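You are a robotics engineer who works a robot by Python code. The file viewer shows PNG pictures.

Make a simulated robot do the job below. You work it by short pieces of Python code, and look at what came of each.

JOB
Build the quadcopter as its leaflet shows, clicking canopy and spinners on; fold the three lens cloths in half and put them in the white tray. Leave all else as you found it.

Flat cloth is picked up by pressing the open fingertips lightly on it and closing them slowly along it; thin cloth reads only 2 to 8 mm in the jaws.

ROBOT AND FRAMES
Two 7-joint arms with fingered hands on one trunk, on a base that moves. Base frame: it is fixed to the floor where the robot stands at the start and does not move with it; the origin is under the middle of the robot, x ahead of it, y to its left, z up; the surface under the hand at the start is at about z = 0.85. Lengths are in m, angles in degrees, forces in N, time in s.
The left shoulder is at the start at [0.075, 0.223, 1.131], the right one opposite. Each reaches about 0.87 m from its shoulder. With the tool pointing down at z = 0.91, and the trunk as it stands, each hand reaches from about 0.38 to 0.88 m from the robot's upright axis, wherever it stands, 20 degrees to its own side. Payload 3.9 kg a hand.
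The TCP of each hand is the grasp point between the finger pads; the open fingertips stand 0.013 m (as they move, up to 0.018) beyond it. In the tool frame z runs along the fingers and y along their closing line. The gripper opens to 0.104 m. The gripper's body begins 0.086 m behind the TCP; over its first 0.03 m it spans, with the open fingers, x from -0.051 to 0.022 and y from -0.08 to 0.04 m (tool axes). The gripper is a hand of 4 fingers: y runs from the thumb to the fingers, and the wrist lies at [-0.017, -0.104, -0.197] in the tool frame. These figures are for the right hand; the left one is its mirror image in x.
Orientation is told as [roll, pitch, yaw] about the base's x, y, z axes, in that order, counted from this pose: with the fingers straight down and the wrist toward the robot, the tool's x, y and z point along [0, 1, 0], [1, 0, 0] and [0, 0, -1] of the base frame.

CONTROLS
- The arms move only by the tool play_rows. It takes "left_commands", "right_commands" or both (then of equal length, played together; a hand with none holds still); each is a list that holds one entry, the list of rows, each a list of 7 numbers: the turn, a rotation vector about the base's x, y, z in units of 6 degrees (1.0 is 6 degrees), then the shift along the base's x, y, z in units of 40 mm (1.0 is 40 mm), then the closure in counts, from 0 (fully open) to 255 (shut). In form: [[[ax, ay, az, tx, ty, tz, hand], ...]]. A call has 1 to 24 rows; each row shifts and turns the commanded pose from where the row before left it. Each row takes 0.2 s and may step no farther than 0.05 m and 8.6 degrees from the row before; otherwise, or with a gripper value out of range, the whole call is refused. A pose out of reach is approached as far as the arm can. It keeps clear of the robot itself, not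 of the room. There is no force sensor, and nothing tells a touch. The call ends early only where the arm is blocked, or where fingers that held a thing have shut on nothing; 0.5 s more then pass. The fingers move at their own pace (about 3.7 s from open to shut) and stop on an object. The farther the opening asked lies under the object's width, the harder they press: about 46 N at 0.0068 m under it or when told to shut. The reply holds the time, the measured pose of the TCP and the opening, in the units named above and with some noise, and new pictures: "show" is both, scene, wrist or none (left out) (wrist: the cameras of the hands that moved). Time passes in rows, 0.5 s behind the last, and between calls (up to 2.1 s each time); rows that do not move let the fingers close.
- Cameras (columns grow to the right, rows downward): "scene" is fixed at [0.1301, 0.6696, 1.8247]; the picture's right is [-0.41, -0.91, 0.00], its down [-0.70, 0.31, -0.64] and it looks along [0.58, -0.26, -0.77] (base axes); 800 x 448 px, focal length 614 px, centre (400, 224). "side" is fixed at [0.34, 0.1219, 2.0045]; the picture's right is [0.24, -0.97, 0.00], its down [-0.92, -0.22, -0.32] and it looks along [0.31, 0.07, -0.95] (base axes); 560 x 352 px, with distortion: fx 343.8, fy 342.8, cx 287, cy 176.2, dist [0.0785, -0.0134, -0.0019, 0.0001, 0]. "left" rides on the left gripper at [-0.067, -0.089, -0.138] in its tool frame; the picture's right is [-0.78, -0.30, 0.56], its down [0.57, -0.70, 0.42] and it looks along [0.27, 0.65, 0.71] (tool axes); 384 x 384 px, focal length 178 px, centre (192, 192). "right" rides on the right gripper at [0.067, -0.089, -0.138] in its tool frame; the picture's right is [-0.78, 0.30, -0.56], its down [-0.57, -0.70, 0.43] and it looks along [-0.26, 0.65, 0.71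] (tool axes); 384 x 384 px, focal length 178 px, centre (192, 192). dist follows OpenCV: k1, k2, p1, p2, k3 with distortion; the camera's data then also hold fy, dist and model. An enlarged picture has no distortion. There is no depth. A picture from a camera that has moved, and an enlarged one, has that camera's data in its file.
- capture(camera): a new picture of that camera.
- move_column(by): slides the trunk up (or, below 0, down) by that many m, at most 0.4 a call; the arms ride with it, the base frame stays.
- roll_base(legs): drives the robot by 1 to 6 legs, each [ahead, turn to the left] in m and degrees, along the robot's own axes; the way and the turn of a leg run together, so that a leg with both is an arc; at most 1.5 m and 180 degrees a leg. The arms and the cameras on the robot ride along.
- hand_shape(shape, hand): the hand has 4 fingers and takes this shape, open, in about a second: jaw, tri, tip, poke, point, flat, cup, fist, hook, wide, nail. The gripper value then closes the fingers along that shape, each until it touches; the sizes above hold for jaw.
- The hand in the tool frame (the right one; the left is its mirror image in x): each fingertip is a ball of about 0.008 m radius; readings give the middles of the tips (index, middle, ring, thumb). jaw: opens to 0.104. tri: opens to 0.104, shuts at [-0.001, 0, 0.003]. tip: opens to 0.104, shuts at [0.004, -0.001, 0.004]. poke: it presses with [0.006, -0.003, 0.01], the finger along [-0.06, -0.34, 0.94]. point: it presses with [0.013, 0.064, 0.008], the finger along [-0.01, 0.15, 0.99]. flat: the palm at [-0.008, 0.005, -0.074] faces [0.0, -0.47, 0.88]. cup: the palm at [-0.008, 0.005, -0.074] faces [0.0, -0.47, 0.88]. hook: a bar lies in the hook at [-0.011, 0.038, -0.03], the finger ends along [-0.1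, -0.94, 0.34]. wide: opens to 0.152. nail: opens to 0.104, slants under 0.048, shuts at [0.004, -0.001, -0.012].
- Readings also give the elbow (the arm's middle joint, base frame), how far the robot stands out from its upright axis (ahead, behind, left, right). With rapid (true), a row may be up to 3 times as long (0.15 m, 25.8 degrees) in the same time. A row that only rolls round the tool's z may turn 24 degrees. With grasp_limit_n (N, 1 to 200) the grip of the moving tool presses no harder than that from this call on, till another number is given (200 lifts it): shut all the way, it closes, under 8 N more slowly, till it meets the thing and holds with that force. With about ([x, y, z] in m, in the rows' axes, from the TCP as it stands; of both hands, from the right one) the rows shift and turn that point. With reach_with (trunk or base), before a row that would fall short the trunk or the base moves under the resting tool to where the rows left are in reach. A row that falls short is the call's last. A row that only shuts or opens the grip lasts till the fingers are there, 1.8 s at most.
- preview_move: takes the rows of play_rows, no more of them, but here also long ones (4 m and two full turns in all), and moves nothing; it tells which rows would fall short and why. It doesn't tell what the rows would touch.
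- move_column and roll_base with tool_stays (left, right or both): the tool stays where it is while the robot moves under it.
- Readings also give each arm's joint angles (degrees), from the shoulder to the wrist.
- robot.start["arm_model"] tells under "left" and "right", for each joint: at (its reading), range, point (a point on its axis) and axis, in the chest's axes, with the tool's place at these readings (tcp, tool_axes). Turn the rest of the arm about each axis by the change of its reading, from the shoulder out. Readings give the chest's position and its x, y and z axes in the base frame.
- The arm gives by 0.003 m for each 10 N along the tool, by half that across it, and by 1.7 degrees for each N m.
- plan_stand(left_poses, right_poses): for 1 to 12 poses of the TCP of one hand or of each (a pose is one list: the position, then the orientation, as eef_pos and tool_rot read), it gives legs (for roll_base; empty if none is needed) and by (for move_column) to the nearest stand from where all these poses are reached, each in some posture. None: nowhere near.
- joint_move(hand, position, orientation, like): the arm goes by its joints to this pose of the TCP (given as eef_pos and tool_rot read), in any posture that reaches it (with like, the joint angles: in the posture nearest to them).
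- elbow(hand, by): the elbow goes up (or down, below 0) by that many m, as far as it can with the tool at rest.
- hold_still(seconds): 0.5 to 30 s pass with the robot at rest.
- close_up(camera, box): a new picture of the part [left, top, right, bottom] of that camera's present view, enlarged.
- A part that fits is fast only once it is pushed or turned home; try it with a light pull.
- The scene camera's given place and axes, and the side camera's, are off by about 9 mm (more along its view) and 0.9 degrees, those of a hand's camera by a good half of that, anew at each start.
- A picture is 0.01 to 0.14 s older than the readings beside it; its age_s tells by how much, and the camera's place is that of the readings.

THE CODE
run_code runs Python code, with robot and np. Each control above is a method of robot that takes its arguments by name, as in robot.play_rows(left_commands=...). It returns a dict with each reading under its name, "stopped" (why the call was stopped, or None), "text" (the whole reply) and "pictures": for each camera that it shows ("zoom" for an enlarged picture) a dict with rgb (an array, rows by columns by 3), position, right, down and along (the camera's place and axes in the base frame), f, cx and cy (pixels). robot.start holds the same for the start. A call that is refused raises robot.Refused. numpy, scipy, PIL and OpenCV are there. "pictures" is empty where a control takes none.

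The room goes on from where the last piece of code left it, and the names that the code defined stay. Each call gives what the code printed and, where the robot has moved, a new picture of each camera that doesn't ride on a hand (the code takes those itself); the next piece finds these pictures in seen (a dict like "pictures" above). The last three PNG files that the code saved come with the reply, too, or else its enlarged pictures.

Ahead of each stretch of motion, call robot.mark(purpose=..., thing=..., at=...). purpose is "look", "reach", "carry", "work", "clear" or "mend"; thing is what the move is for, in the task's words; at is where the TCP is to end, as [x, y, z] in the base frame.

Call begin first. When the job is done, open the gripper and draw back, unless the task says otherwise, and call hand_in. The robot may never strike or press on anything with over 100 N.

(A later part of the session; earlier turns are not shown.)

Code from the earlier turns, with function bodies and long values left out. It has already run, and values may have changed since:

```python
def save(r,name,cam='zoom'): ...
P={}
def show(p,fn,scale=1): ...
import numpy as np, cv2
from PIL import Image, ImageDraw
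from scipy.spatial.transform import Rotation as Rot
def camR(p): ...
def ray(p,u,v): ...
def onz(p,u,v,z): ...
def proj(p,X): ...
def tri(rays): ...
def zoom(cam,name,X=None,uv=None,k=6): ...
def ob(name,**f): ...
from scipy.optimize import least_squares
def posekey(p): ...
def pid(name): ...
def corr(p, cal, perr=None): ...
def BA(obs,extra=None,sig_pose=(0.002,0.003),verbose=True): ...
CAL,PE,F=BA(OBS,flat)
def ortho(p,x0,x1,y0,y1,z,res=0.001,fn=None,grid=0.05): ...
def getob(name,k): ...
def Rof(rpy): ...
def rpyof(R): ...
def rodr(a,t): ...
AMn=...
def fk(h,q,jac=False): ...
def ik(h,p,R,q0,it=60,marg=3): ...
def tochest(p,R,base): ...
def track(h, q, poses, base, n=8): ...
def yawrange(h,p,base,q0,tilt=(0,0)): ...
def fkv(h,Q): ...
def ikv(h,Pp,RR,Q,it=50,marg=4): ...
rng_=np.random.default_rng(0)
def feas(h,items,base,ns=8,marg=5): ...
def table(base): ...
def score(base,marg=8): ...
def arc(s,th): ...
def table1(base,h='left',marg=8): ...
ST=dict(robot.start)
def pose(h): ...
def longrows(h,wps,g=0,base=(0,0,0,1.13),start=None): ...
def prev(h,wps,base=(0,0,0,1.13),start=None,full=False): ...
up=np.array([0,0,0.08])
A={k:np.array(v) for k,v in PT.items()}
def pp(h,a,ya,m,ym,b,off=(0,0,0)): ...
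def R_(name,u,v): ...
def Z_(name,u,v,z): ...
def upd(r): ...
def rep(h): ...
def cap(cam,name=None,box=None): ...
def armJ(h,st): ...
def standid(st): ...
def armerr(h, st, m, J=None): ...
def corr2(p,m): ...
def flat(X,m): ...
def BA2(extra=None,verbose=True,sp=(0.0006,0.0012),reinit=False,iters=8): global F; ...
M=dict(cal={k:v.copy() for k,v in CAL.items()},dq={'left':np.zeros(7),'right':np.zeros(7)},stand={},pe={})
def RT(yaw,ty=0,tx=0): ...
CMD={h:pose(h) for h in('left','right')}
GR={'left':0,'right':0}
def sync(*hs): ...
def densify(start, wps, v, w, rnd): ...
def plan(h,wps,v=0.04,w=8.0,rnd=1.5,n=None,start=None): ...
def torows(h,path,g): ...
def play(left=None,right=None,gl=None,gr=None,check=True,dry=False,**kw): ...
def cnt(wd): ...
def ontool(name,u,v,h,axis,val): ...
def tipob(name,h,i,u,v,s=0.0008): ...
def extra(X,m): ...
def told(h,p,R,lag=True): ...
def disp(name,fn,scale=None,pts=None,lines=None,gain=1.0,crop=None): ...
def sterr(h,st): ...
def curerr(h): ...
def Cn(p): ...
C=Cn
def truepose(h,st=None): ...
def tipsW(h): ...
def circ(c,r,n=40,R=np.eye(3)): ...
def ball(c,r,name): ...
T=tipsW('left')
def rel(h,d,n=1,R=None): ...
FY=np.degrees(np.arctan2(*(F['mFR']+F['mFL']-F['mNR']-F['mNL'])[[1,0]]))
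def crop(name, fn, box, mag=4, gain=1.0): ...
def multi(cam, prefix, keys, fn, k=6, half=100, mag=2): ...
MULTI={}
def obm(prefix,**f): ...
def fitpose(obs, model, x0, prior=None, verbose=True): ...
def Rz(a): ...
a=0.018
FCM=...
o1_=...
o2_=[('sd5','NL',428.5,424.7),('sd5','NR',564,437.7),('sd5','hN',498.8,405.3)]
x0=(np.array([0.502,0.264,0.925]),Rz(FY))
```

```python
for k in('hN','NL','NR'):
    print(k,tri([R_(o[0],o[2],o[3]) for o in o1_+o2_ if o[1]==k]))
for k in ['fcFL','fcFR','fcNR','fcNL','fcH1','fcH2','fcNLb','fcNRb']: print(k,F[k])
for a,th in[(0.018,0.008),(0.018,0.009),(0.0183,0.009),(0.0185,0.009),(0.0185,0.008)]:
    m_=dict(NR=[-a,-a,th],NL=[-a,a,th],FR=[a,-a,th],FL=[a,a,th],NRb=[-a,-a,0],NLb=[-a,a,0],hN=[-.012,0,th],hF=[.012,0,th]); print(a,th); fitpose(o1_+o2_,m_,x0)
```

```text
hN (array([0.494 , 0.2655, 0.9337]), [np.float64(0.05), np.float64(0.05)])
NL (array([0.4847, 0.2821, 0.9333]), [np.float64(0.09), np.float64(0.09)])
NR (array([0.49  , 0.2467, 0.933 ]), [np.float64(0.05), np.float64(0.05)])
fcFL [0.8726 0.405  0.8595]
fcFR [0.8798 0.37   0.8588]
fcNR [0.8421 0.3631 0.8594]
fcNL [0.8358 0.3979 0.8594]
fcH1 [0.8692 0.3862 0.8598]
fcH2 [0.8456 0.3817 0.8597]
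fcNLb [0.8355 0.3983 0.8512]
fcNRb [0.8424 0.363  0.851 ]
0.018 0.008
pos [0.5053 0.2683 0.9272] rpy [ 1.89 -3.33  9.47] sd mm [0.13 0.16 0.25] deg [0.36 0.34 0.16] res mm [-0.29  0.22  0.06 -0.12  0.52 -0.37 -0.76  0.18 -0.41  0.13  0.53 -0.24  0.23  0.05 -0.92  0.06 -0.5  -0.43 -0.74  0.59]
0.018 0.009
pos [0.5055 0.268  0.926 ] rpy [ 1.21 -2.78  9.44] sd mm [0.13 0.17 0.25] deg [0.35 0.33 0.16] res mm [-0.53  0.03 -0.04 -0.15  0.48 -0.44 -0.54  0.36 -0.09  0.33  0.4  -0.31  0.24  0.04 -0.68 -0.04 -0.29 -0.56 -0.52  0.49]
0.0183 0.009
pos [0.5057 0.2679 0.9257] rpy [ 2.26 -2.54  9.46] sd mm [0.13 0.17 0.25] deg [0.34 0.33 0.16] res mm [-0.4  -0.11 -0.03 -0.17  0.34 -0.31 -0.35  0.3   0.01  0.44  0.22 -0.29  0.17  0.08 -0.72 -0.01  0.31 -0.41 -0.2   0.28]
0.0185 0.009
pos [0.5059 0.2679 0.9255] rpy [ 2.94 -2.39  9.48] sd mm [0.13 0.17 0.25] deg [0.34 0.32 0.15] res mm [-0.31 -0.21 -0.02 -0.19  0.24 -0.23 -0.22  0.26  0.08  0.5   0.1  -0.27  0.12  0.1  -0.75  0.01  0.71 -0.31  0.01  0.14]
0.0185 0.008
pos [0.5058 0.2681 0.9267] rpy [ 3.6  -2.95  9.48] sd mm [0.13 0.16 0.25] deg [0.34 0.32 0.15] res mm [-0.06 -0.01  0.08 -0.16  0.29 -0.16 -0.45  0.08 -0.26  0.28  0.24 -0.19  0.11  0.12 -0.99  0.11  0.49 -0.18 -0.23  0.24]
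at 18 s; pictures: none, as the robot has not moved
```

```python
for th in (0.008,0.009):
    a,b_=0.0188,0.0179
    FCM=dict(NR=[-a,-b_,th],NL=[-a,b_,th],FR=[a,-b_,th],FL=[a,b_,th],NRb=[-a,-b_,0],NLb=[-a,b_,0],hN=[-.012,0,th],hF=[.012,0,th]); fitpose(o1_,FCM,x0); pb,Rb=fitpose(o1_+o2_,FCM,x0)
ctr=(F['pinB']+F['pinF'])/2; FY=np.degrees(np.arctan2(*(F['mFR']+F['mFL']-F['mNR']-F['mNL'])[[1,0]])); print(ctr,FY,np.degrees(np.arctan2(*(F['pinB']-F['pinF'])[[1,0]])))
```

```text
pos [0.5056 0.2682 0.927 ] rpy [ 1.67 -2.02  8.52] sd mm [0.26 0.33 0.51] deg [0.41 0.36 0.16] res mm [ 0.21 -0.02  0.06 -0.09 -0.03  0.03 -0.11 -0.15 -0.26  0.05  0.12  0.02  0.02  0.17]
pos [0.5061 0.2676 0.9262] rpy [ 1.22 -2.29  8.56] sd mm [0.13 0.17 0.25] deg [0.36 0.33 0.16] res mm [ 0.16  0.08  0.08 -0.1   0.01 -0.04 -0.22 -0.11 -0.32 -0.02  0.14  0.05  0.12  0.1  -0.3  -0.02 -0.21  0.02 -0.09 -0.01]
pos [0.5063 0.2672 0.9248] rpy [ 0.5  -1.82  8.53] sd mm [0.26 0.33 0.5 ] deg [0.41 0.37 0.16] res mm [-0.08 -0.08 -0.02 -0.12 -0.03 -0.1  -0.01  0.07 -0.    0.17  0.01 -0.01  0.14  0.07]
pos [0.5062 0.2673 0.925 ] rpy [ 0.57 -1.81  8.53] sd mm [0.13 0.17 0.25] deg [0.36 0.33 0.16] res mm [-0.07 -0.1  -0.01 -0.12 -0.04 -0.1   0.01  0.07  0.01  0.17  0.01 -0.02  0.13  0.08 -0.07 -0.11 -0.01 -0.11  0.13 -0.11]
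[0.5042 0.265  0.8973] 6.6222471434466295 6.586247275677216
at 18 s; pictures: none, as the robot has not moved
```

```python
def retarget(h,obj,tgt):
    # obj,tgt: (p,R) true poses; returns commanded pose (relative move from the present command)
    pt,Rt=truepose(h); dR=tgt[1]@obj[1].T; pn=np.array(tgt[0])+dR@(pt-obj[0])
    return CMD[h][0]+(pn-pt), dR@CMD[h][1]
def intool(h,obj):
    pt,Rt=truepose(h); return Rt.T@(obj[0]-pt),Rt.T@obj[1]
def fromtool(h,o):
    pt,Rt=truepose(h); return pt+Rt@o[0],Rt@o[1]
held=intool('left',(pb,Rb)); print(held[0])
p,R=retarget('left',(pb,Rb),(np.array([ctr[0],ctr[1],0.9005]),Rz(FY)))
r=play(left=plan('left',[(p+[0,0,0.008],R),(p,R)],v=0.008,w=1.5,rnd=0.8))
pe_,Re_=fromtool('left',held); print(pe_,Rot.from_matrix(Re_).as_euler('xyz',degrees=True))
pts=[pe_+Re_@np.array(v) for v in FCM.values()]
zoom('left','L6c',X=truepose('left')[0]+[-0.008,0,0.005],k=5); disp('L6c','a.png',gain=1.3,pts=pts+[F['pinF']])
zoom('left','L6b',X=(F['sFL']+F['sNR'])/2,k=3.5); disp('L6b','b.png',pts=[F[k] for k in('sFL','sFR','sNL','sNR','pNL','pNR')])
zoom('side','sd6',X=truepose('left')[0],k=6); disp('sd6','c.png'); u,v=proj(C('sd6'),pts[6])*2; print(u,v); crop('sd6','c.png',(int(u)-110,int(v)-70,int(u)+110,int(v)+70),5)
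```

```text
[-0.0046 -0.0012 -0.0056]
left pos [0.5046, 0.2619, 0.8943] rot [-6.8, -0.5, -79.8] w 0.0316 elb [0.317, 0.4531, 1.354] q [-38.4, 131.7, -8.4, 123.3, -0.3, 34.9, 60.1]
   lag mm [ 0.9  0.4 -1.1] deg [-0.04 -0.05  0.11] tips [-0.0084, 0.0224, -0.0123] [0.0002, -0.0245, -0.0127]
[0.5045 0.2664 0.8996] [0.1611 0.0206 6.7176]
507.798866742052 414.68757037379567
at 19 s; pictures: scene, side, a.png, b.png, c.png
```

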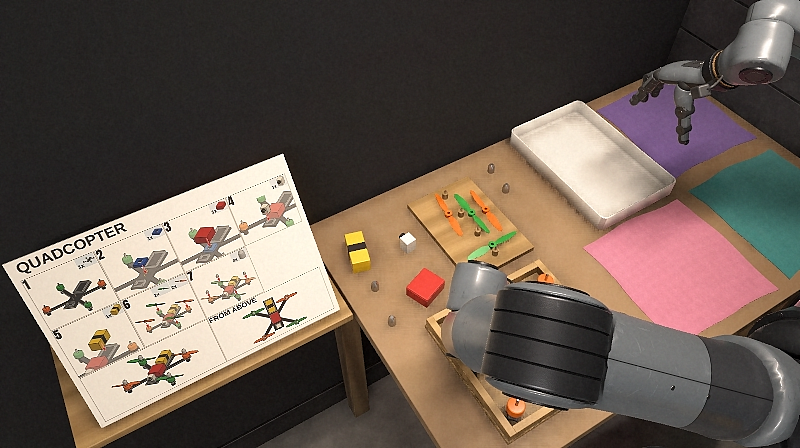

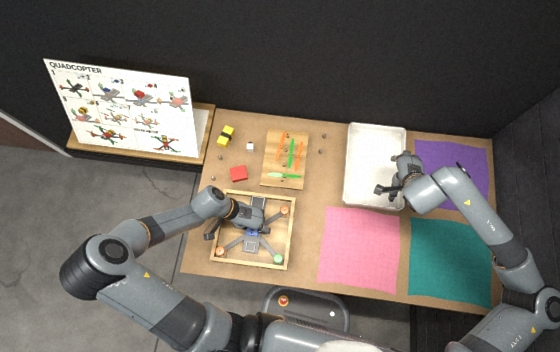

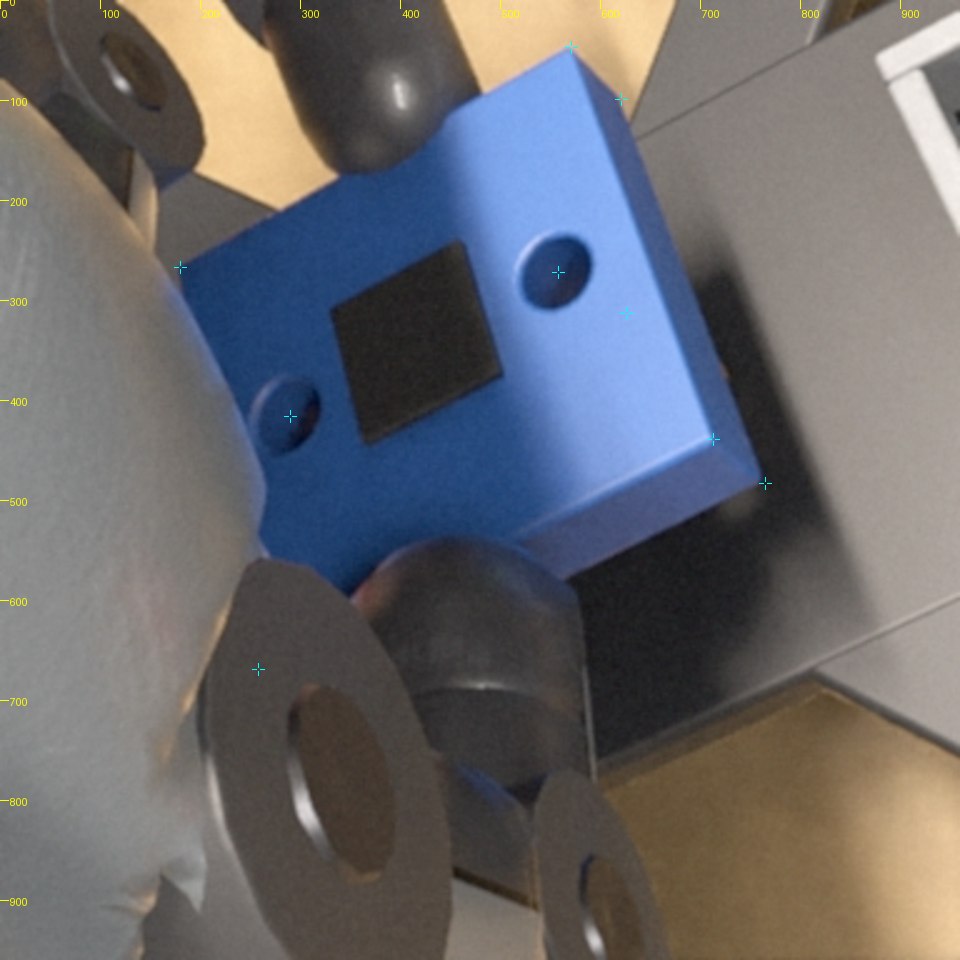

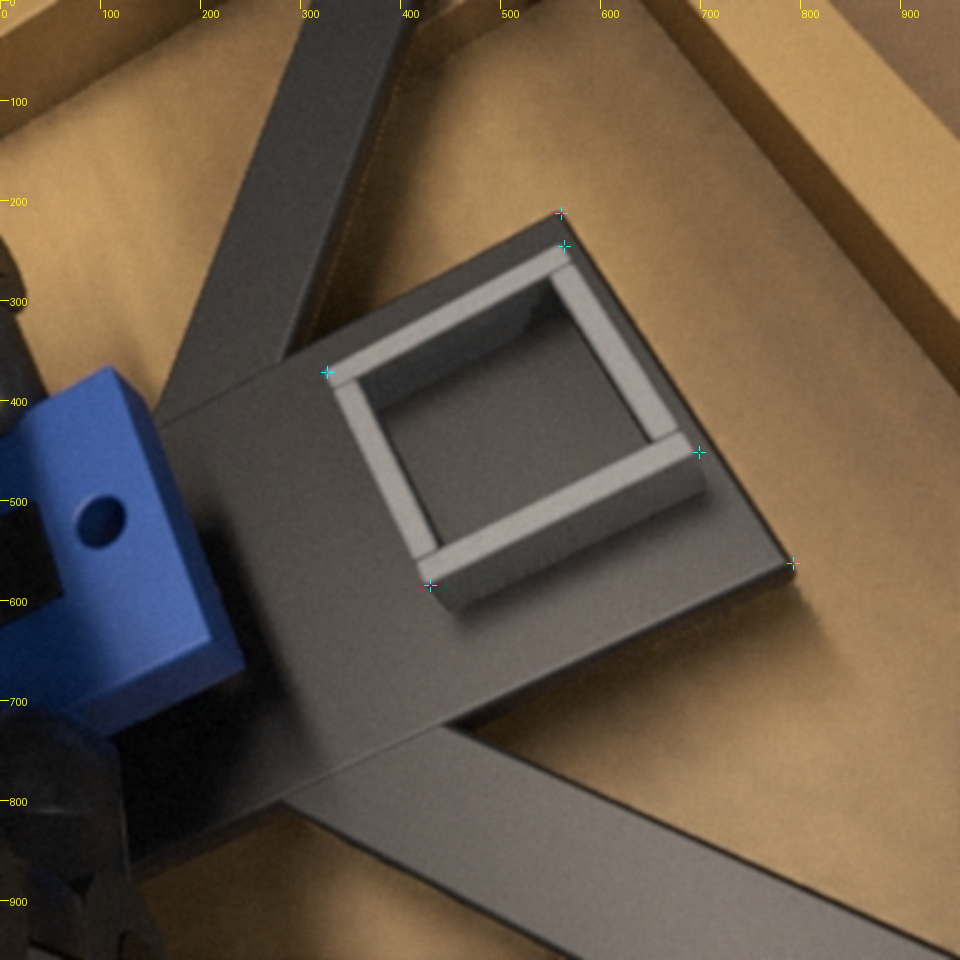

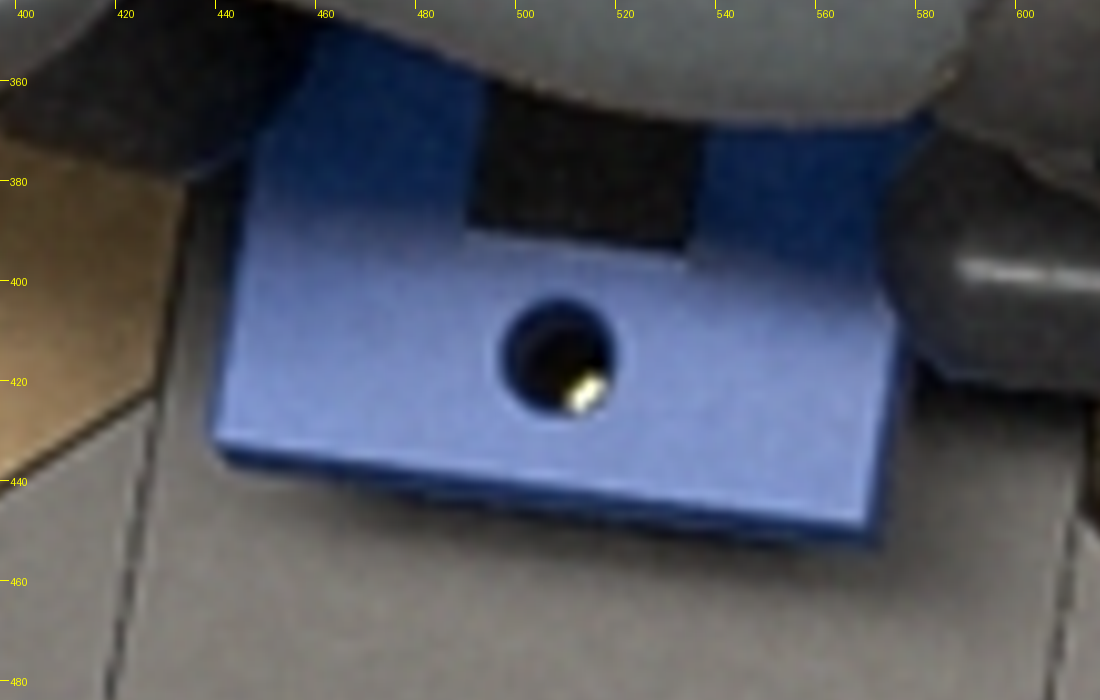

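```python
robot.mark(purpose='carry',thing='blue board of the quadcopter',at=[0.504,0.261,0.878])
p,R=CMD['left']; p=p+[-0.0002,-0.0012,0]
r=play(left=[(p,R)]+[(p+[0,0,-z],R) for z in(0.002,0.005,0.008,0.012,0.0155)])
pe_,Re_=fromtool('left',held); print(pe_)
pts=[pe_+Re_@np.array(v) for v in FCM.values()]
zoom('left','L7c',X=truepose('left')[0]+[-0.008,0,0.005],k=4); disp('L7c','a.png',gain=1.3,pts=pts+[F['pinF'],F['pinB']])
```

```text
left pos [0.5044, 0.2604, 0.8792] rot [-6.8, -0.5, -79.8] w 0.0316 elb [0.326, 0.454, 1.3441] q [-45.7, 131.8, -2.9, 121.9, 1.2, 33.3, 57.9]
   lag mm [ 0.9  0.1 -0.7] deg [-0.04 -0.05  0.11] tips [-0.0084, 0.0224, -0.0123] [0.0002, -0.0245, -0.0127]
[0.5044 0.2653 0.8847]
at 21 s; pictures: scene, side, a.png
```

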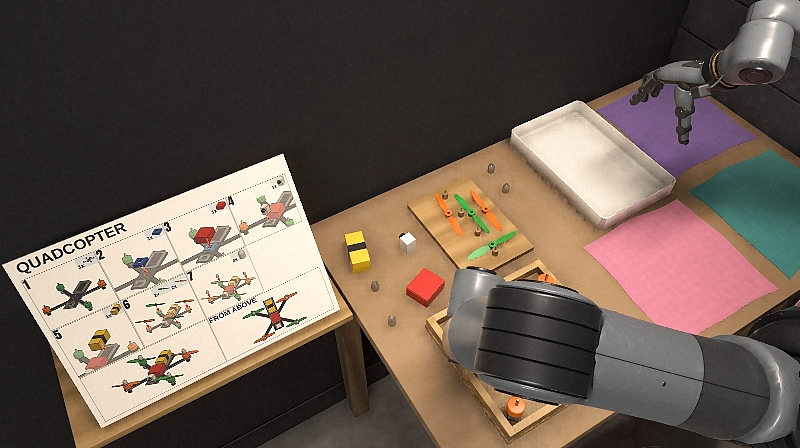

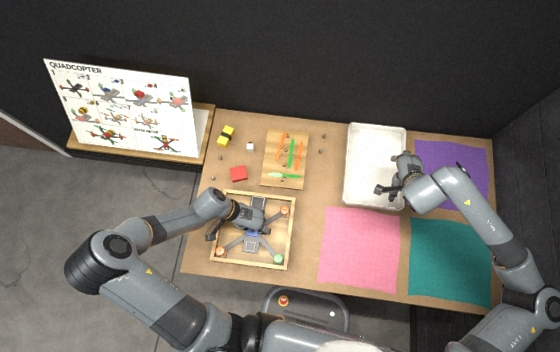

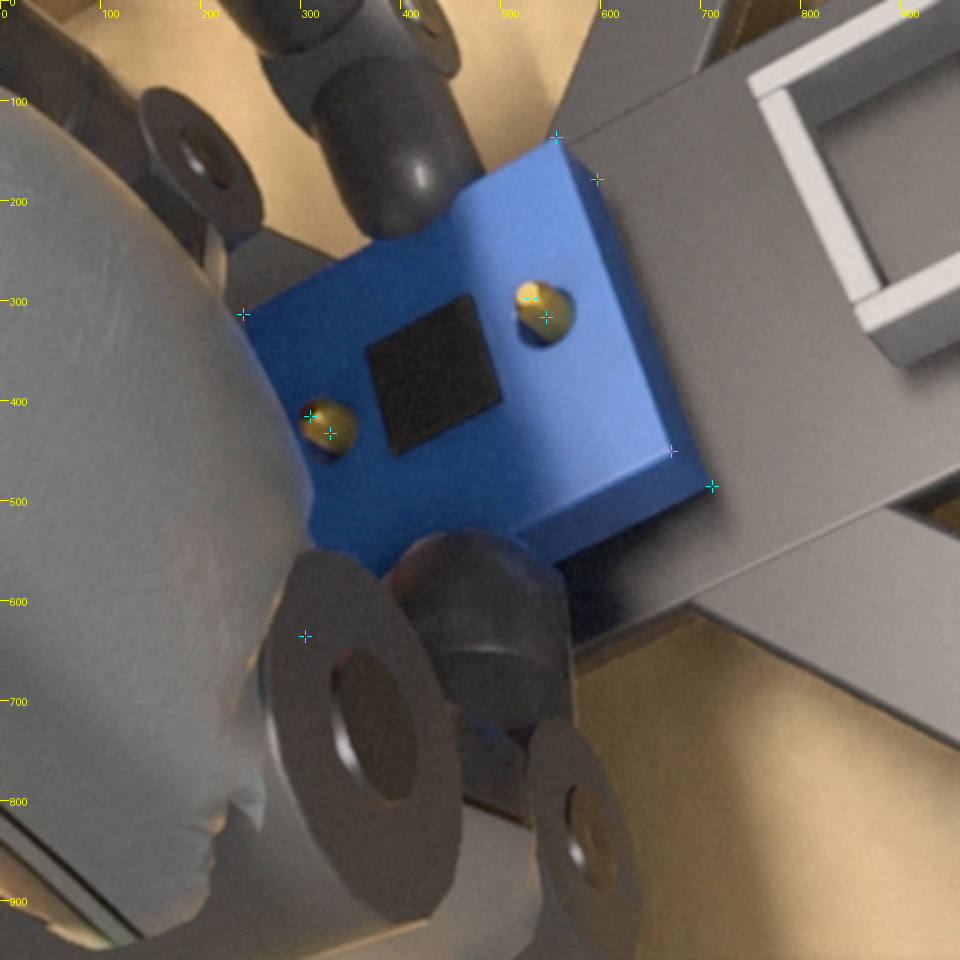

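```python
r=play(left=rel('left',[0,0,-0.0022]))
robot.mark(purpose='clear',thing='blue board of the quadcopter',at=[0.53,0.28,0.95])
r=play(left=rel('left',[0,0,0],1),gl=cnt(0.046))
p0,Rr=CMD['left']
r=play(left=plan('left',[(p0+[0,0,0.03],Rr),([0.55,0.295,0.955],RT(-100,-3))],v=0.025,w=8,rnd=1.2))
r=upd(robot.hand_shape(shape='tri',hand='left')); GR['left']=0; print(ST['left_fingertips'],ST['left_grip_width'])
zoom('left','L8',X=ctr,k=4); disp('L8','a.png',gain=1.3,pts=[F['pinF'],F['pinB']])
ZT=np.mean([F[k][2] for k in['camNLb','camNRb','fcNLb','fcNRb','batNRb']]); print('ZT',ZT)
for k in('canFL','canFR','canNR'): print(k,F[k])
print('canNL',Z_('scP2',753,355,F['canFL'][2]))
print('cradle',Z_('scP2',801,491,0.88),Z_('scP2',1200,282,0.88), tri([R_('scP2',747,521),R_('LF',0,0)])[1])
ortho(P['sdAll'],0.55,0.95,0.05,0.55,0.87,0.0005,'b.png',0.025);
```

```text
left pos [0.5041, 0.2608, 0.8775] rot [-6.8, -0.6, -79.8] w 0.0316 elb [0.3259, 0.455, 1.3431] q [-46.4, 131.8, -2.4, 121.8, 1.4, 33.1, 57.5]
   lag mm [ 0.6  0.5 -0.2] deg [-0.13 -0.06  0.11] tips [-0.0084, 0.0224, -0.0123] [0.0002, -0.0245, -0.0127]
left pos [0.504, 0.2605, 0.8776] rot [-6.8, -0.6, -79.8] w 0.0456 elb [0.3259, 0.455, 1.3431] q [-46.4, 131.8, -2.5, 121.8, 1.4, 33.2, 57.6]
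   lag mm [ 0.5  0.2 -0.1] deg [-0.13 -0.06  0.11] tips [-0.0096, 0.03, -0.0118] [-0.0006, -0.0312, -0.0126]
left pos [0.5509, 0.2951, 0.955] rot [-2.9, -0.1, -100.1] w 0.0456 elb [0.327, 0.4399, 1.3651] q [-37.7, 134.8, 0.1, 108.7, -8.4, 57.4, 56.1]
   lag mm [0.9 0.1 0. ] deg [-0.12 -0.08 -0.1 ] tips [-0.0096, 0.03, -0.0118] [-0.0006, -0.0312, -0.0126]
[[-0.0116, 0.0592, 0.0027], [0.0111, 0.054, 0.0039], [0.0297, -0.0067, -0.0544], [0.0005, -0.0595, 0.0017]] 0.0921
ZT 0.8512054939207594
canFL [0.6954 0.4059 0.8751]
canFR [0.7209 0.3578 0.8761]
canNR [0.6802 0.3361 0.8754]
canNL [0.6548 0.3839 0.8751]
cradle [0.6205 0.3902 0.88  ] [0.6307 0.2971 0.88  ] [np.float64(5.31), np.float64(5.31)]
at 26 s; pictures: scene, side, a.png, b.png
```

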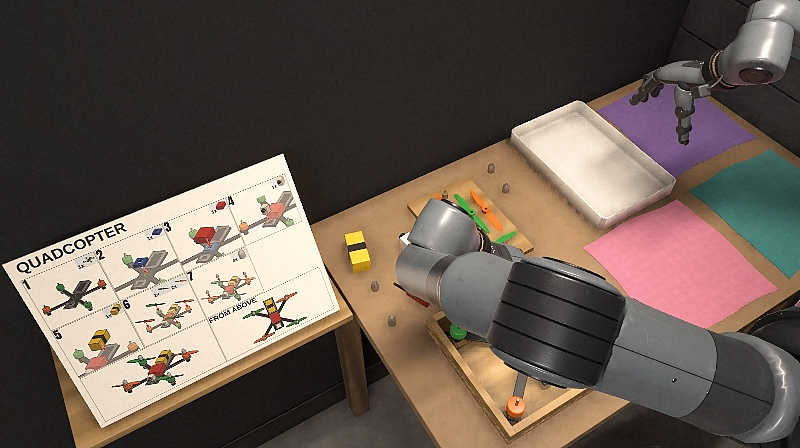

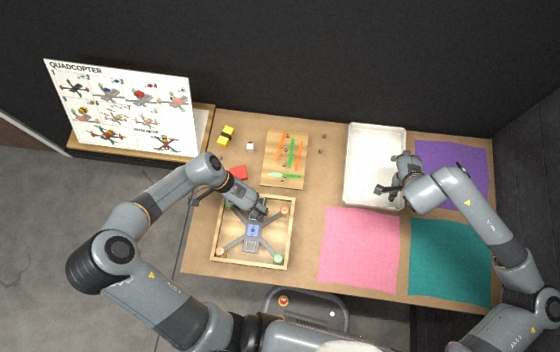

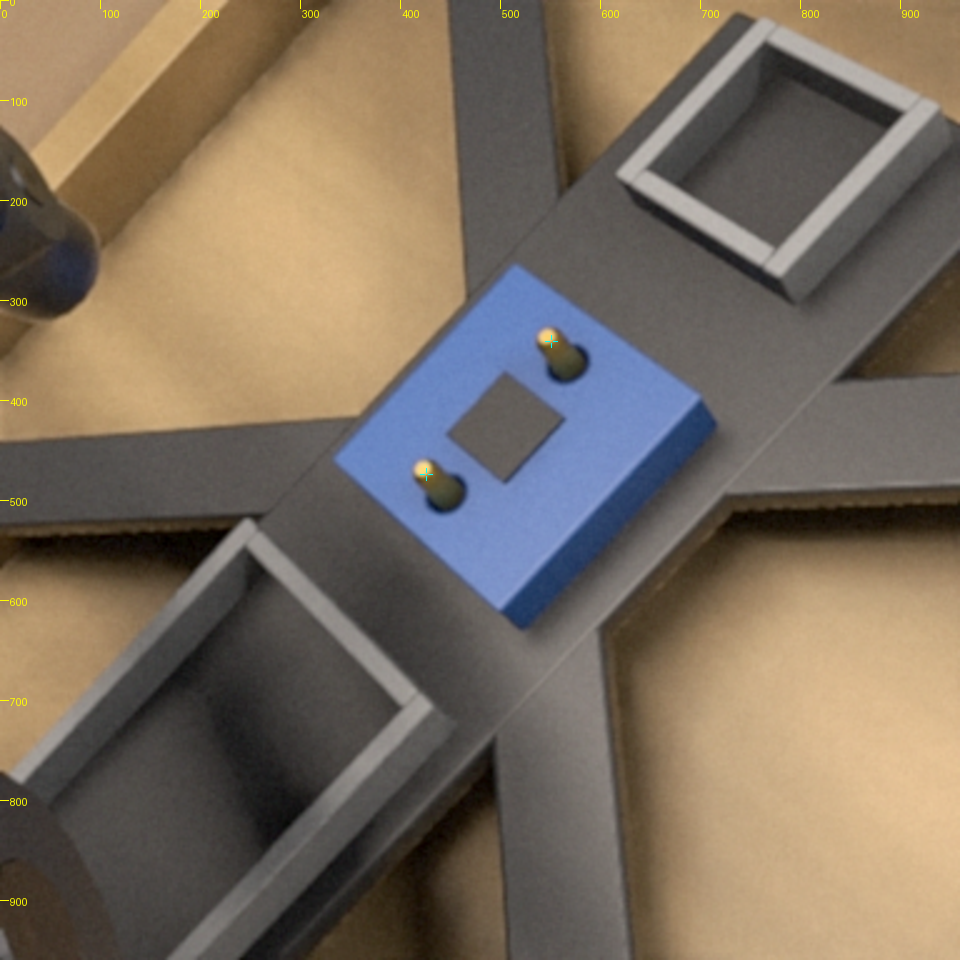

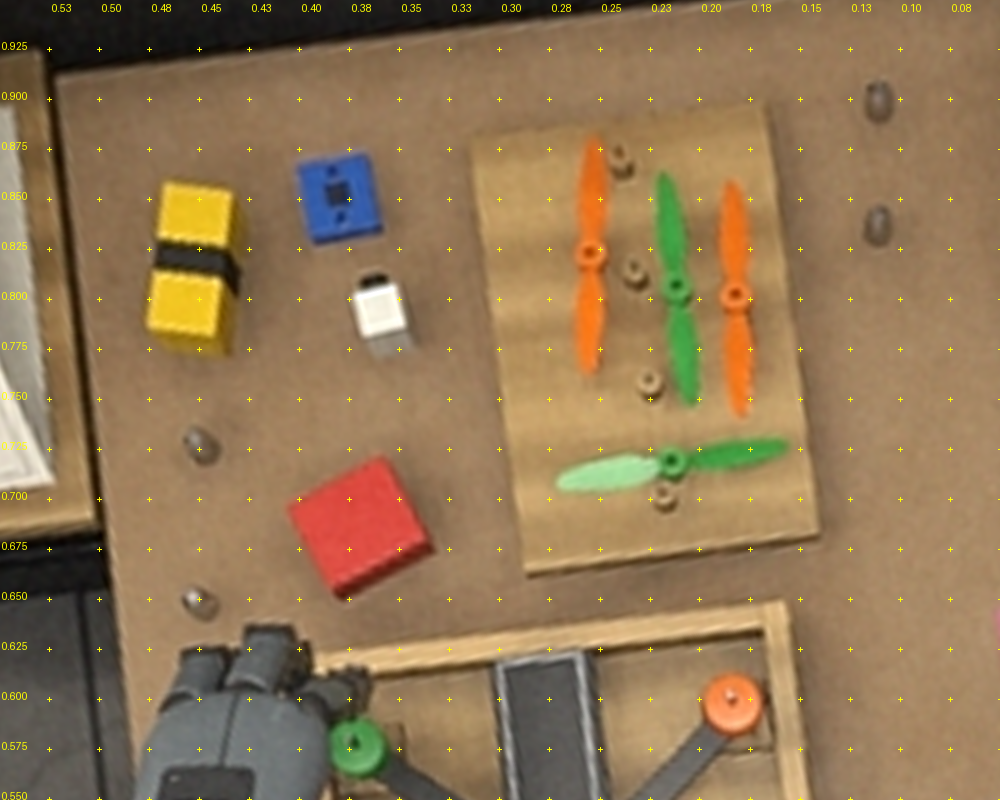

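```python
ob('L8',pinF=(547,337),pinB=(422.5,469),sFR=(616,174),sFL=(778,281),sNL=(942,107),sNR=(762,15),bNR=(247,518),bNL=(434,708))
BA2(extra,verbose=False)
ZT=np.mean([F[k][2] for k in['camNLb','camNRb','fcNLb','fcNRb','batNRb']])
can=(F['canFL']+F['canNR'])/2; print(can,ZT)
def predtold(h,p,R,q):
    # told pose for a true pose, with the arm error of the posture nearest to q
    base=(ST['chest position'][0],ST['chest position'][1],np.degrees(np.arctan2(ST['chest axes'][0][1],ST['chest axes'][0][0])),ST['chest position'][2])
    pc,Rc=tochest(p,R,base); p0,Rr,_=fk(h,q); rv=Rot.from_matrix(Rc@Rr.T).as_rotvec()
    for s in np.linspace(0,1,13)[1:]: q,ok=ik(h,p0+s*(pc-p0),Rot.from_rotvec(s*rv).as_matrix()@Rr,q)
    st=dict(ST); st[h+'_joint angles']=list(q); st[h+'_eef_pos']=list(p); e=armerr(h,st,M)
    return np.array(p)-e[:3]-[0.0007,0,0],Rot.from_rotvec(-e[3:]).as_matrix()@R
robot.mark(purpose='reach',thing='canopy',at=[0.688,0.371,0.868])
Rc_=RT(-152)
p,R=predtold('left',np.array([can[0],can[1],ZT+0.017])-Rc_@[0.001,0,0],Rc_,ST['left_joint angles']); print(p,rpyof(R))
path=plan('left',[(p+[-0.01,-0.005,0.085],R),(p+[0,0,0.05],R),(p,R)],v=0.03,w=8,rnd=1.5)
r=play(left=path,gl=cnt(0.062))
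T=tipsW('left'); print(T,T[[0,1]].mean(0)/2+T[3]/2)
zoom('left','L9',X=can,k=2.5); disp('L9','a.png',gain=1.3,pts=[F['canFL'],F['canFR'],F['canNR']])
```

```text
[0.6879 0.3708 0.8753] 0.8511465528143388
[0.683  0.3636 0.8661] [   0.0946   -1.2952 -152.2987]
Traceback (most recent call last):
  File "code43", line 17, in <module>
    r=play(left=path,gl=cnt(0.062))
  File "code27", line 42, in play
    if not t.startswith('every'): raise RuntimeError(t)
                                  ^^^^^^^^^^^^^^^^^^^^^
RuntimeError: left hand would fall short: row 5, 6, 7, 8, 9, 10, 11 (row 5: joint 1, 2 at its end (1 is at the shoulder); short by 0.015 m and 6.0 degrees; another posture of the arm reaches the last pose; with reach_with the robot looks for a place from which the rows are in reach)
left fingertips at the last pose, as now bent (base frame): [[0.626, 0.347, 0.865], [0.635, 0.326, 0.863], [0.705, 0.341, 0.92], [0.737, 0.392, 0.863]]
at 26 s; pictures: scene, side
```

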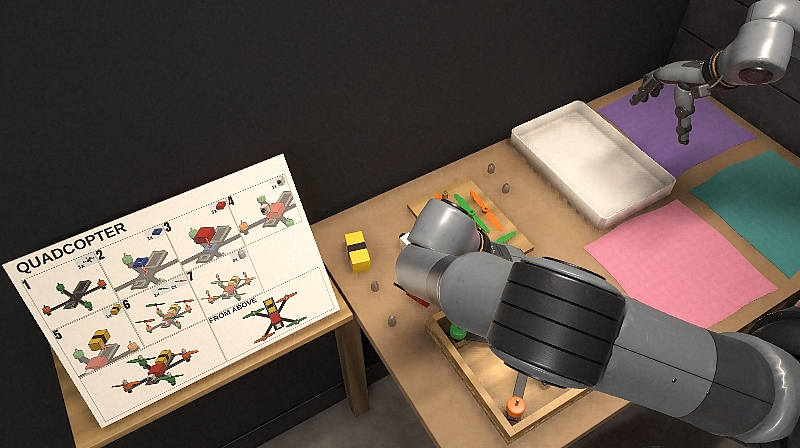

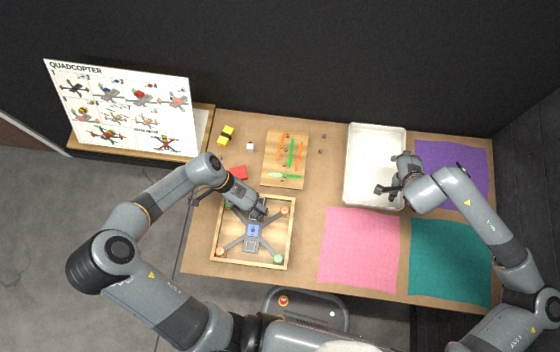

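```python
def pv(h,wps,start=None):
    p,R=start or CMD[h]; rows=[]
    for q,Rq in wps:
        q=np.array(q,float); rows.append([float(x) for x in np.r_[np.degrees(Rot.from_matrix(Rq@R.T).as_rotvec())/6,(q-p)/0.04,GR[h]]]); p,R=q,Rq
    t=robot.preview_move(**{h+'_commands':[rows]})['text']; return t.split('\n')[0][:260]
A['can']=np.array([.688,.371,.868])
print('28',pv('left',[(A['can']+up,RT(28)),(A['can'],RT(28)),(A['can']+up,RT(28)),(A['ctr']+up*.6,RT(-83.4)),(A['ctr'],RT(-83.4))]))
print('28->96',pv('left',[(A['can']+up,RT(28)),(A['can'],RT(28)),(A['can']+up,RT(28)),(A['ctr']+up*.6,RT(96.6)),(A['ctr'],RT(96.6))]))
print('-62',pv('left',[(A['can']+up,RT(-62)),(A['can'],RT(-62)),(A['can']+up,RT(-62)),(A['ctr']+up*.6,RT(6.6)),(A['ctr'],RT(6.6))]))
print('-62 -> -173',pv('left',[(A['can']+up,RT(-62)),(A['can'],RT(-62)),(A['can']+up,RT(-62)),(A['ctr']+up*.6,RT(-173.4)),(A['ctr'],RT(-173.4))]))
for y in(-60,-20,20,60,105): print('cam',y,pv('left',[([.68,.33,.97],RT((y-100)/2)),(A['cam']+up,RT(y)),(A['cam'],RT(y))]))
print('bat',pv('left',[([.68,.33,.97],RT(-10)),(A['bat']+up,RT(83)),(A['bat'],RT(83))]))
# self-motion curve at the present pose
def selfmotion(h,q0,steps=60,dq=4):
    p,R,_=fk(h,q0); out=[]
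    for sg in(1,-1):
        q=np.array(q0,float); nprev=None; L=[]
        for i in range(steps):
            J=fk(h,q,True)[2]; n=np.linalg.svd(J)[2][-1]
            if nprev is None: n=n*sg*np.sign(n[0])
            elif n@nprev<0: n=-n
            nprev=n; q,ok=ik(h,p,R,q+dq*n,marg=0)
            if not ok or (q<=AMn[h]['rng'][:,0]+.01).any() or (q>=AMn[h]['rng'][:,1]-.01).any(): break
            L.append(q.copy())
        out=L[::-1]+[np.array(q0)] if sg==1 else out+L
    return out
for q in selfmotion('left',ST['left_joint angles'],100)[::5]: print(q.round(0),fk('left',q)[2][3]+ST['chest position'])
```

```text
28 every row is in reach
28->96 left hand would fall short: row 4, 5 (row 4: joint 1, 4 at its end (1 is at the shoulder); short by 0.043 m and 14.0 degrees; another posture of the arm reaches the last pose; with reach_with the robot looks for a place from which the rows are in reach)
-62 left hand would fall short: row 2, 4, 5 (row 2: joint 1, 2 at its end (1 is at the shoulder); short by 0.025 m and 0.0 degrees; another posture of the arm reaches the last pose; with reach_with the robot looks for a place from which the rows are in reach)
-62 -> -173 left hand would fall short: row 2 (row 2: joint 1, 2 at its end (1 is at the shoulder); short by 0.025 m and 0.0 degrees; another posture of the arm reaches the last pose; with reach_with the robot looks for a place from which the rows are in reach)
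cam -60 left hand would fall short: row 2, 3 (row 2: joint 1, 2 at its end (1 is at the shoulder); short by 0.069 m and 12.0 degrees; another posture of the arm reaches the last pose; with reach_with the robot looks for a place from which the rows are in reach)
cam -20 left hand would fall short: row 3 (row 3: joint 1, 2 at its end (1 is at the shoulder); short by 0.068 m and 0.0 degrees; another posture of the arm reaches the last pose; with reach_with the robot looks for a place from which the rows are in reach)
cam 20 left hand would fall short: row 3 (row 3: joint 1, 2 at its end (1 is at the shoulder); short by 0.056 m and 0.0 degrees; another posture of the arm reaches the last pose; with reach_with the robot looks for a place from which the rows are in reach)
cam 60 left hand would fall short: row 2, 3 (row 2: joint 1, 2 at its end (1 is at the shoulder); short by 0.019 m and 12.0 degrees; another posture of the arm reaches the last pose; with reach_with the robot looks for a place from which the rows are in reach)
cam 105 left hand would fall short: row 2, 3 (row 2: joint 1, 2 at its end (1 is at the shoulder); short by 0.049 m and 42.0 degrees; another posture of the arm reaches the last pose; with reach_with the robot looks for a place from which the rows are in reach)
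bat left hand would fall short: row 2, 3 (row 2: joint 1, 2 at its end (1 is at the shoulder); short by 0.052 m and 26.0 degrees; another posture of the arm reaches the last pose; with reach_with the robot looks for a place from which the rows are in reach)
[-35. 146.  -9. 112.   6.  56.  45.] [0.348  0.4008 1.3958]
[-37. 137.  -2. 109.  -6.  57.  54.] [0.3298 0.4345 1.3706]
[-43. 128.   8. 107. -17.  59.  63.] [0.3151 0.4592 1.3432]
[-52. 123.  22. 105. -24.  61.  68.] [0.3057 0.4734 1.3215]
[-65. 120.  36. 103. -29.  63.  71.] [0.3002 0.4806 1.3072]
at 26 s; pictures: scene, side
```

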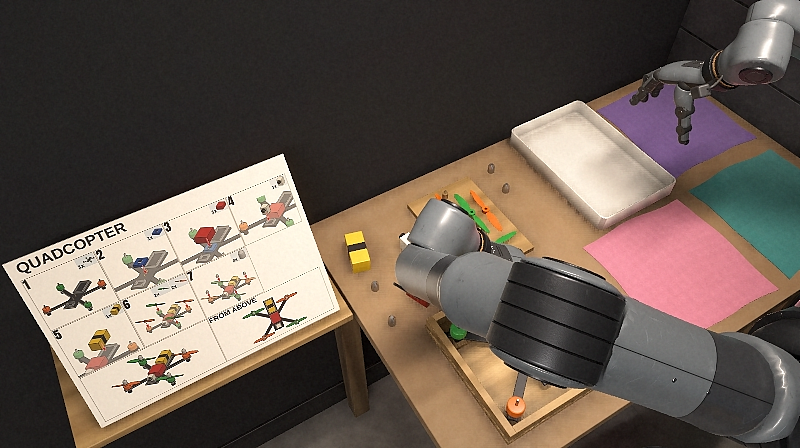

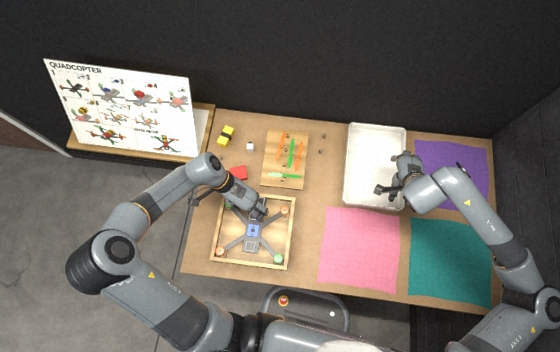

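```python
def curbase(): return (ST['chest position'][0],ST['chest position'][1],np.degrees(np.arctan2(ST['chest axes'][0][1],ST['chest axes'][0][0])),ST['chest position'][2])
def branches(h,p,R,base=None,ns=150,show=True):
    base=base or curbase(); pc,Rc=tochest(p,R,base); lo,hi=AMn[h]['rng'].T
    Q,ok,pts=ikv(h,np.tile(pc,(ns,1)),np.tile(Rc,(ns,1,1)),rng_.uniform(lo,hi,(ns,7)),it=80,marg=1)
    out=[]
    for q in Q[ok]:
        if any(np.abs(c-q).max(1).min()<6 for c in out): continue
        out.append(np.array(selfmotion(h,q,150)))
    if show:
        for c in out:
            mg=np.minimum(c-lo,hi-c).min(1); i=mg.argmax(); f=lambda q:(Rz(base[2])@fk(h,q)[2][3]+[base[0],base[1],base[3]]).round(2)
            print('   n',len(c),'best',c[i].round(0),'marg %.0f'%mg[i],'elb',f(c[i]),'ends',f(c[0]),f(c[-1]))
    return out
for n,y,t in[('ctr',-83.4,0),('sock',-83.4,0),('sock',-83.4,-12),('tray',-83.4,0),('can',28,0),('can',-152,0),('cam',105,-12),('bat',83,0)]:
    print(n,y,t); branches('left',A[n],RT(y,t))
```

```text
ctr -83.4 0
   n 86 best [-20.  61.   7. 116. -84.  78. 106.] marg 28 elb [0.18 0.48 1.07] ends [0.21 0.33 0.93] [0.26 0.5  1.29]
   n 4 best [105. -20. 143. 139. 109. 107.  -6.] marg 3 elb [0.49 0.05 1.22] ends [0.5  0.06 1.24] [0.49 0.05 1.21]
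   n 42 best [-53. 107.  30. 133. 127. -40. -69.] marg 11 elb [0.25 0.5  1.28] ends [0.19 0.33 0.93] [0.25 0.5  1.29]
   n 35 best [-42. 112.   2. 119. -34.  38.  78.] marg 24 elb [0.26 0.5  1.29] ends [0.26 0.5  1.29] [0.35 0.4  1.4 ]
   n 60 best [-28. 124.   3. 132. 151. -32. -85.] marg 12 elb [0.29 0.47 1.34] ends [0.25 0.5  1.29] [0.31 0.45 1.36]
   n 10 best [ 105.  -17.  137.  118.  -72. -104. -167.] marg 5 elb [0.5  0.06 1.23] ends [0.51 0.09 1.28] [0.49 0.05 1.19]
sock -83.4 0
   n 180 best [-38.  69.  16. 125. -78.  69. 103.] marg 19 elb [0.14 0.49 1.13] ends [0.16 0.32 0.94] [0.18 0.51 1.26]
   n 15 best [163.  88. 140. 134.  -5.  26.  43.] marg 7 elb [0.28 0.46 1.38] ends [0.27 0.47 1.37] [0.32 0.43 1.41]
   n 1 best [ -23.  146.   -9.  134. -163.  -31. -126.] marg 1 elb [0.32 0.4  1.41] ends [0.32 0.4  1.41] [0.32 0.4  1.41]
   n 56 best [  90.  123. -134.  131.  -52.   42.   83.] marg 13 elb [0.2  0.49 1.29] ends [0.19 0.49 1.27] [0.31 0.4  1.41]
   n 5 best [ -3. 130. -23. 142. 160. -29. -95.] marg 2 elb [0.27 0.45 1.38] ends [0.26 0.46 1.37] [0.27 0.45 1.38]
sock -83.4 -12
   n 39 best [-23.  58.  10. 118. -83.  89. 113.] marg 26 elb [0.17 0.47 1.06] ends [0.18 0.38 0.96] [0.24 0.5  1.28]
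   n 35 best [-55. 103.  33. 135. 129. -52. -63.] marg 9 elb [0.23 0.5  1.27] ends [0.17 0.37 0.96] [0.23 0.5  1.28]
   n 61 best [  85.  113. -127.  124.  -45.   49.   88.] marg 20 elb [0.25 0.5  1.29] ends [0.24 0.5  1.28] [0.34 0.4  1.4 ]
   n 9 best [ 106.  -16.  139.  120.  -82. -104. -164.] marg 7 elb [0.5  0.06 1.23] ends [0.51 0.09 1.27] [0.49 0.05 1.19]
   n 5 best [109. -17. 143. 141.  95. 104.  -4.] marg 3 elb [0.5  0.06 1.24] ends [0.5  0.07 1.26] [0.49 0.05 1.21]
   n 56 best [-19. 124.  -6. 134. 154. -41. -81.] marg 10 elb [0.28 0.47 1.35] ends [0.23 0.5  1.27] [0.3  0.45 1.37]
   n 1 best [169. 107. 146. 120. -40.  46.  84.] marg 1 elb [0.26 0.49 1.31] ends [0.26 0.49 1.31] [0.26 0.49 1.31]
tray -83.4 0
   n 74 best [ 103.   99. -126.  124.  136.  -40.  -76.] marg 20 elb [0.32 0.49 1.31] ends [0.34 0.47 1.34] [0.27 0.35 0.94]
   n 14 best [ 107.  -11.  136.  105.  -75. -101. -156.] marg 11 elb [0.51 0.08 1.25] ends [0.52 0.11 1.29] [0.5  0.06 1.18]
   n 194 best [ -1.  71.  -9. 103. -75.  73. 105.] marg 41 elb [0.26 0.49 1.1 ] ends [0.33 0.48 1.31] [0.28 0.34 0.94]
   n 8 best [-57. 129.  34. 114. 157. -39. -87.] marg 7 elb [0.33 0.46 1.33] ends [0.34 0.44 1.34] [0.32 0.47 1.32]
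   n 10 best [107. -15. 140. 126. 105. 103.   4.] marg 7 elb [0.51 0.07 1.24] ends [0.51 0.09 1.28] [0.49 0.05 1.18]
   n 16 best [-53. 134.   9. 111.   1.  38.  57.] marg 13 elb [0.34 0.45 1.34] ends [0.37 0.41 1.37] [0.33 0.47 1.31]
can 28 0
   n 7 best [110. -16. 140. 107. -52. -40. -64.] marg 7 elb [0.5  0.06 1.25] ends [0.51 0.08 1.28] [0.49 0.05 1.22]
   n 154 best [  4.   7.   7. 114.  -8. -84.  23.] marg 30 elb [0.28 0.26 0.92] ends [0.37 0.47 1.3 ] [0.35 0.12 0.95]
   n 210 best [  85.   91. -110.  108. -129.   46.  -93.] marg 35 elb [0.36 0.48 1.28] ends [0.41 0.43 1.34] [0.26 0.37 0.95]
   n 3 best [ -63.  144.   30.  100. -116.   31.  -83.] marg 3 elb [0.39 0.41 1.34] ends [0.4  0.41 1.34] [0.39 0.42 1.33]
   n 6 best [-62. 142.  18. 115.  29. -33. 131.] marg 4 elb [0.38 0.42 1.33] ends [0.39 0.41 1.35] [0.37 0.43 1.33]
can -152 0
   n 17 best [ 93.   8. 132.  68.  64. 100. -27.] marg 15 elb [0.54 0.2  1.21] ends [0.54 0.22 1.24] [0.53 0.18 1.14]
   n 36 best [  82.   59. -125.   50.  -34.   92.   16.] marg 22 elb [0.48 0.4  1.22] ends [0.49 0.38 1.25] [0.45 0.41 1.11]
   n 36 best [  85.   59. -112.   65.  140.  -90. -145.] marg 24 elb [0.49 0.39 1.24] ends [0.51 0.34 1.27] [0.44 0.42 1.11]
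cam 105 -12
   n 158 best [ 100.  -18.  142.   71. -147.  -46.  106.] marg 5 elb [0.5  0.07 1.2 ] ends [0.5  0.07 1.21] [0.49 0.06 1.17]
   n 87 best [ 37.  -4.  16.  68. -48. -97. 100.] marg 18 elb [0.43 0.19 0.98] ends [0.46 0.1  1.04] [0.52 0.3  1.31]
   n 194 best [  88.   54. -112.   66. -101.   79.  -38.] marg 35 elb [0.5  0.37 1.25] ends [0.52 0.31 1.3 ] [0.44 0.38 1.07]
   n 14 best [106. -13. 138.  85.  44.  41. -95.] marg 9 elb [0.51 0.08 1.24] ends [0.52 0.1  1.26] [0.49 0.05 1.18]
   n 27 best [  36.   -6.   29.   86.  125.   98. -101.] marg 17 elb [0.43 0.19 0.98] ends [0.44 0.11 1.02] [0.43 0.31 1.  ]
bat 83 0
   n 60 best [  42.    6.   40.   73.  133.   87. -131.] marg 28 elb [0.46 0.24 1.01] ends [0.54 0.19 1.26] [0.44 0.34 1.02]
   n 113 best [  78.   62. -105.   76.   67.  -74.  123.] marg 41 elb [0.47 0.41 1.22] ends [0.51 0.34 1.29] [0.54 0.15 1.2 ]
   n 44 best [  80.   60. -103.   53. -105.   71.  -78.] marg 44 elb [0.48 0.4  1.23] ends [0.51 0.35 1.27] [0.44 0.4  1.09]
at 26 s; pictures: none, as the robot has not moved
```

```python
Rc_=RT(28)
p,R=predtold('left',np.array([can[0],can[1],ZT+0.017])-Rc_@[0.001,0,0],Rc_,[30,50,-40,110,40,-70,60]); print(p,rpyof(R))
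path=plan('left',[(p+[-0.012,-0.008,0.085],RT(15)),(p+[0,0,0.045],R)],v=0.03,w=8.4,rnd=1.2)
print(play(left=path,gl=cnt(0.062),dry=True))
r=play(left=path,gl=cnt(0.062))
T=tipsW('left'); print(T,T[[0,1]].mean(0)/2+T[3]/2)
zoom('left','L9',X=can,k=2.5); disp('L9','a.png',gain=1.3,pts=[F['canFL'],F['canFR'],F['canNR']])
```

```text
[0.6855 0.3697 0.8685] [-0.247   0.3413 27.7716]
(17, 'every row is in reach\nleft fingertips at the last pose, as now bent (base frame): [[0.744, 0.386, 0.911], [0.734, 0.407, 0.909], [0.666, 0.393, 0.967], [0.633, 0.341, 0.913]]')
left pos [0.6866, 0.3694, 0.9134] rot [-0.4, 0.5, 27.7] w 0.0643 elb [0.3552, 0.43, 1.3572] q [-49.2, 138.3, 12.5, 121.1, 39.3, -33.9, 120.3]
   lag mm [ 1.1 -0.3 -0.1] deg [-0.21  0.07 -0.07] tips [-0.0108, 0.0387, 0.0042] [0.0008, -0.0401, 0.0028]
[[0.7299 0.3845 0.9141]
 [0.7203 0.4037 0.9139]
 [0.6702 0.3989 0.972 ]
 [0.6549 0.3578 0.9146]] [0.69   0.3759 0.9143]
at 29 s; pictures: scene, side, a.png
```

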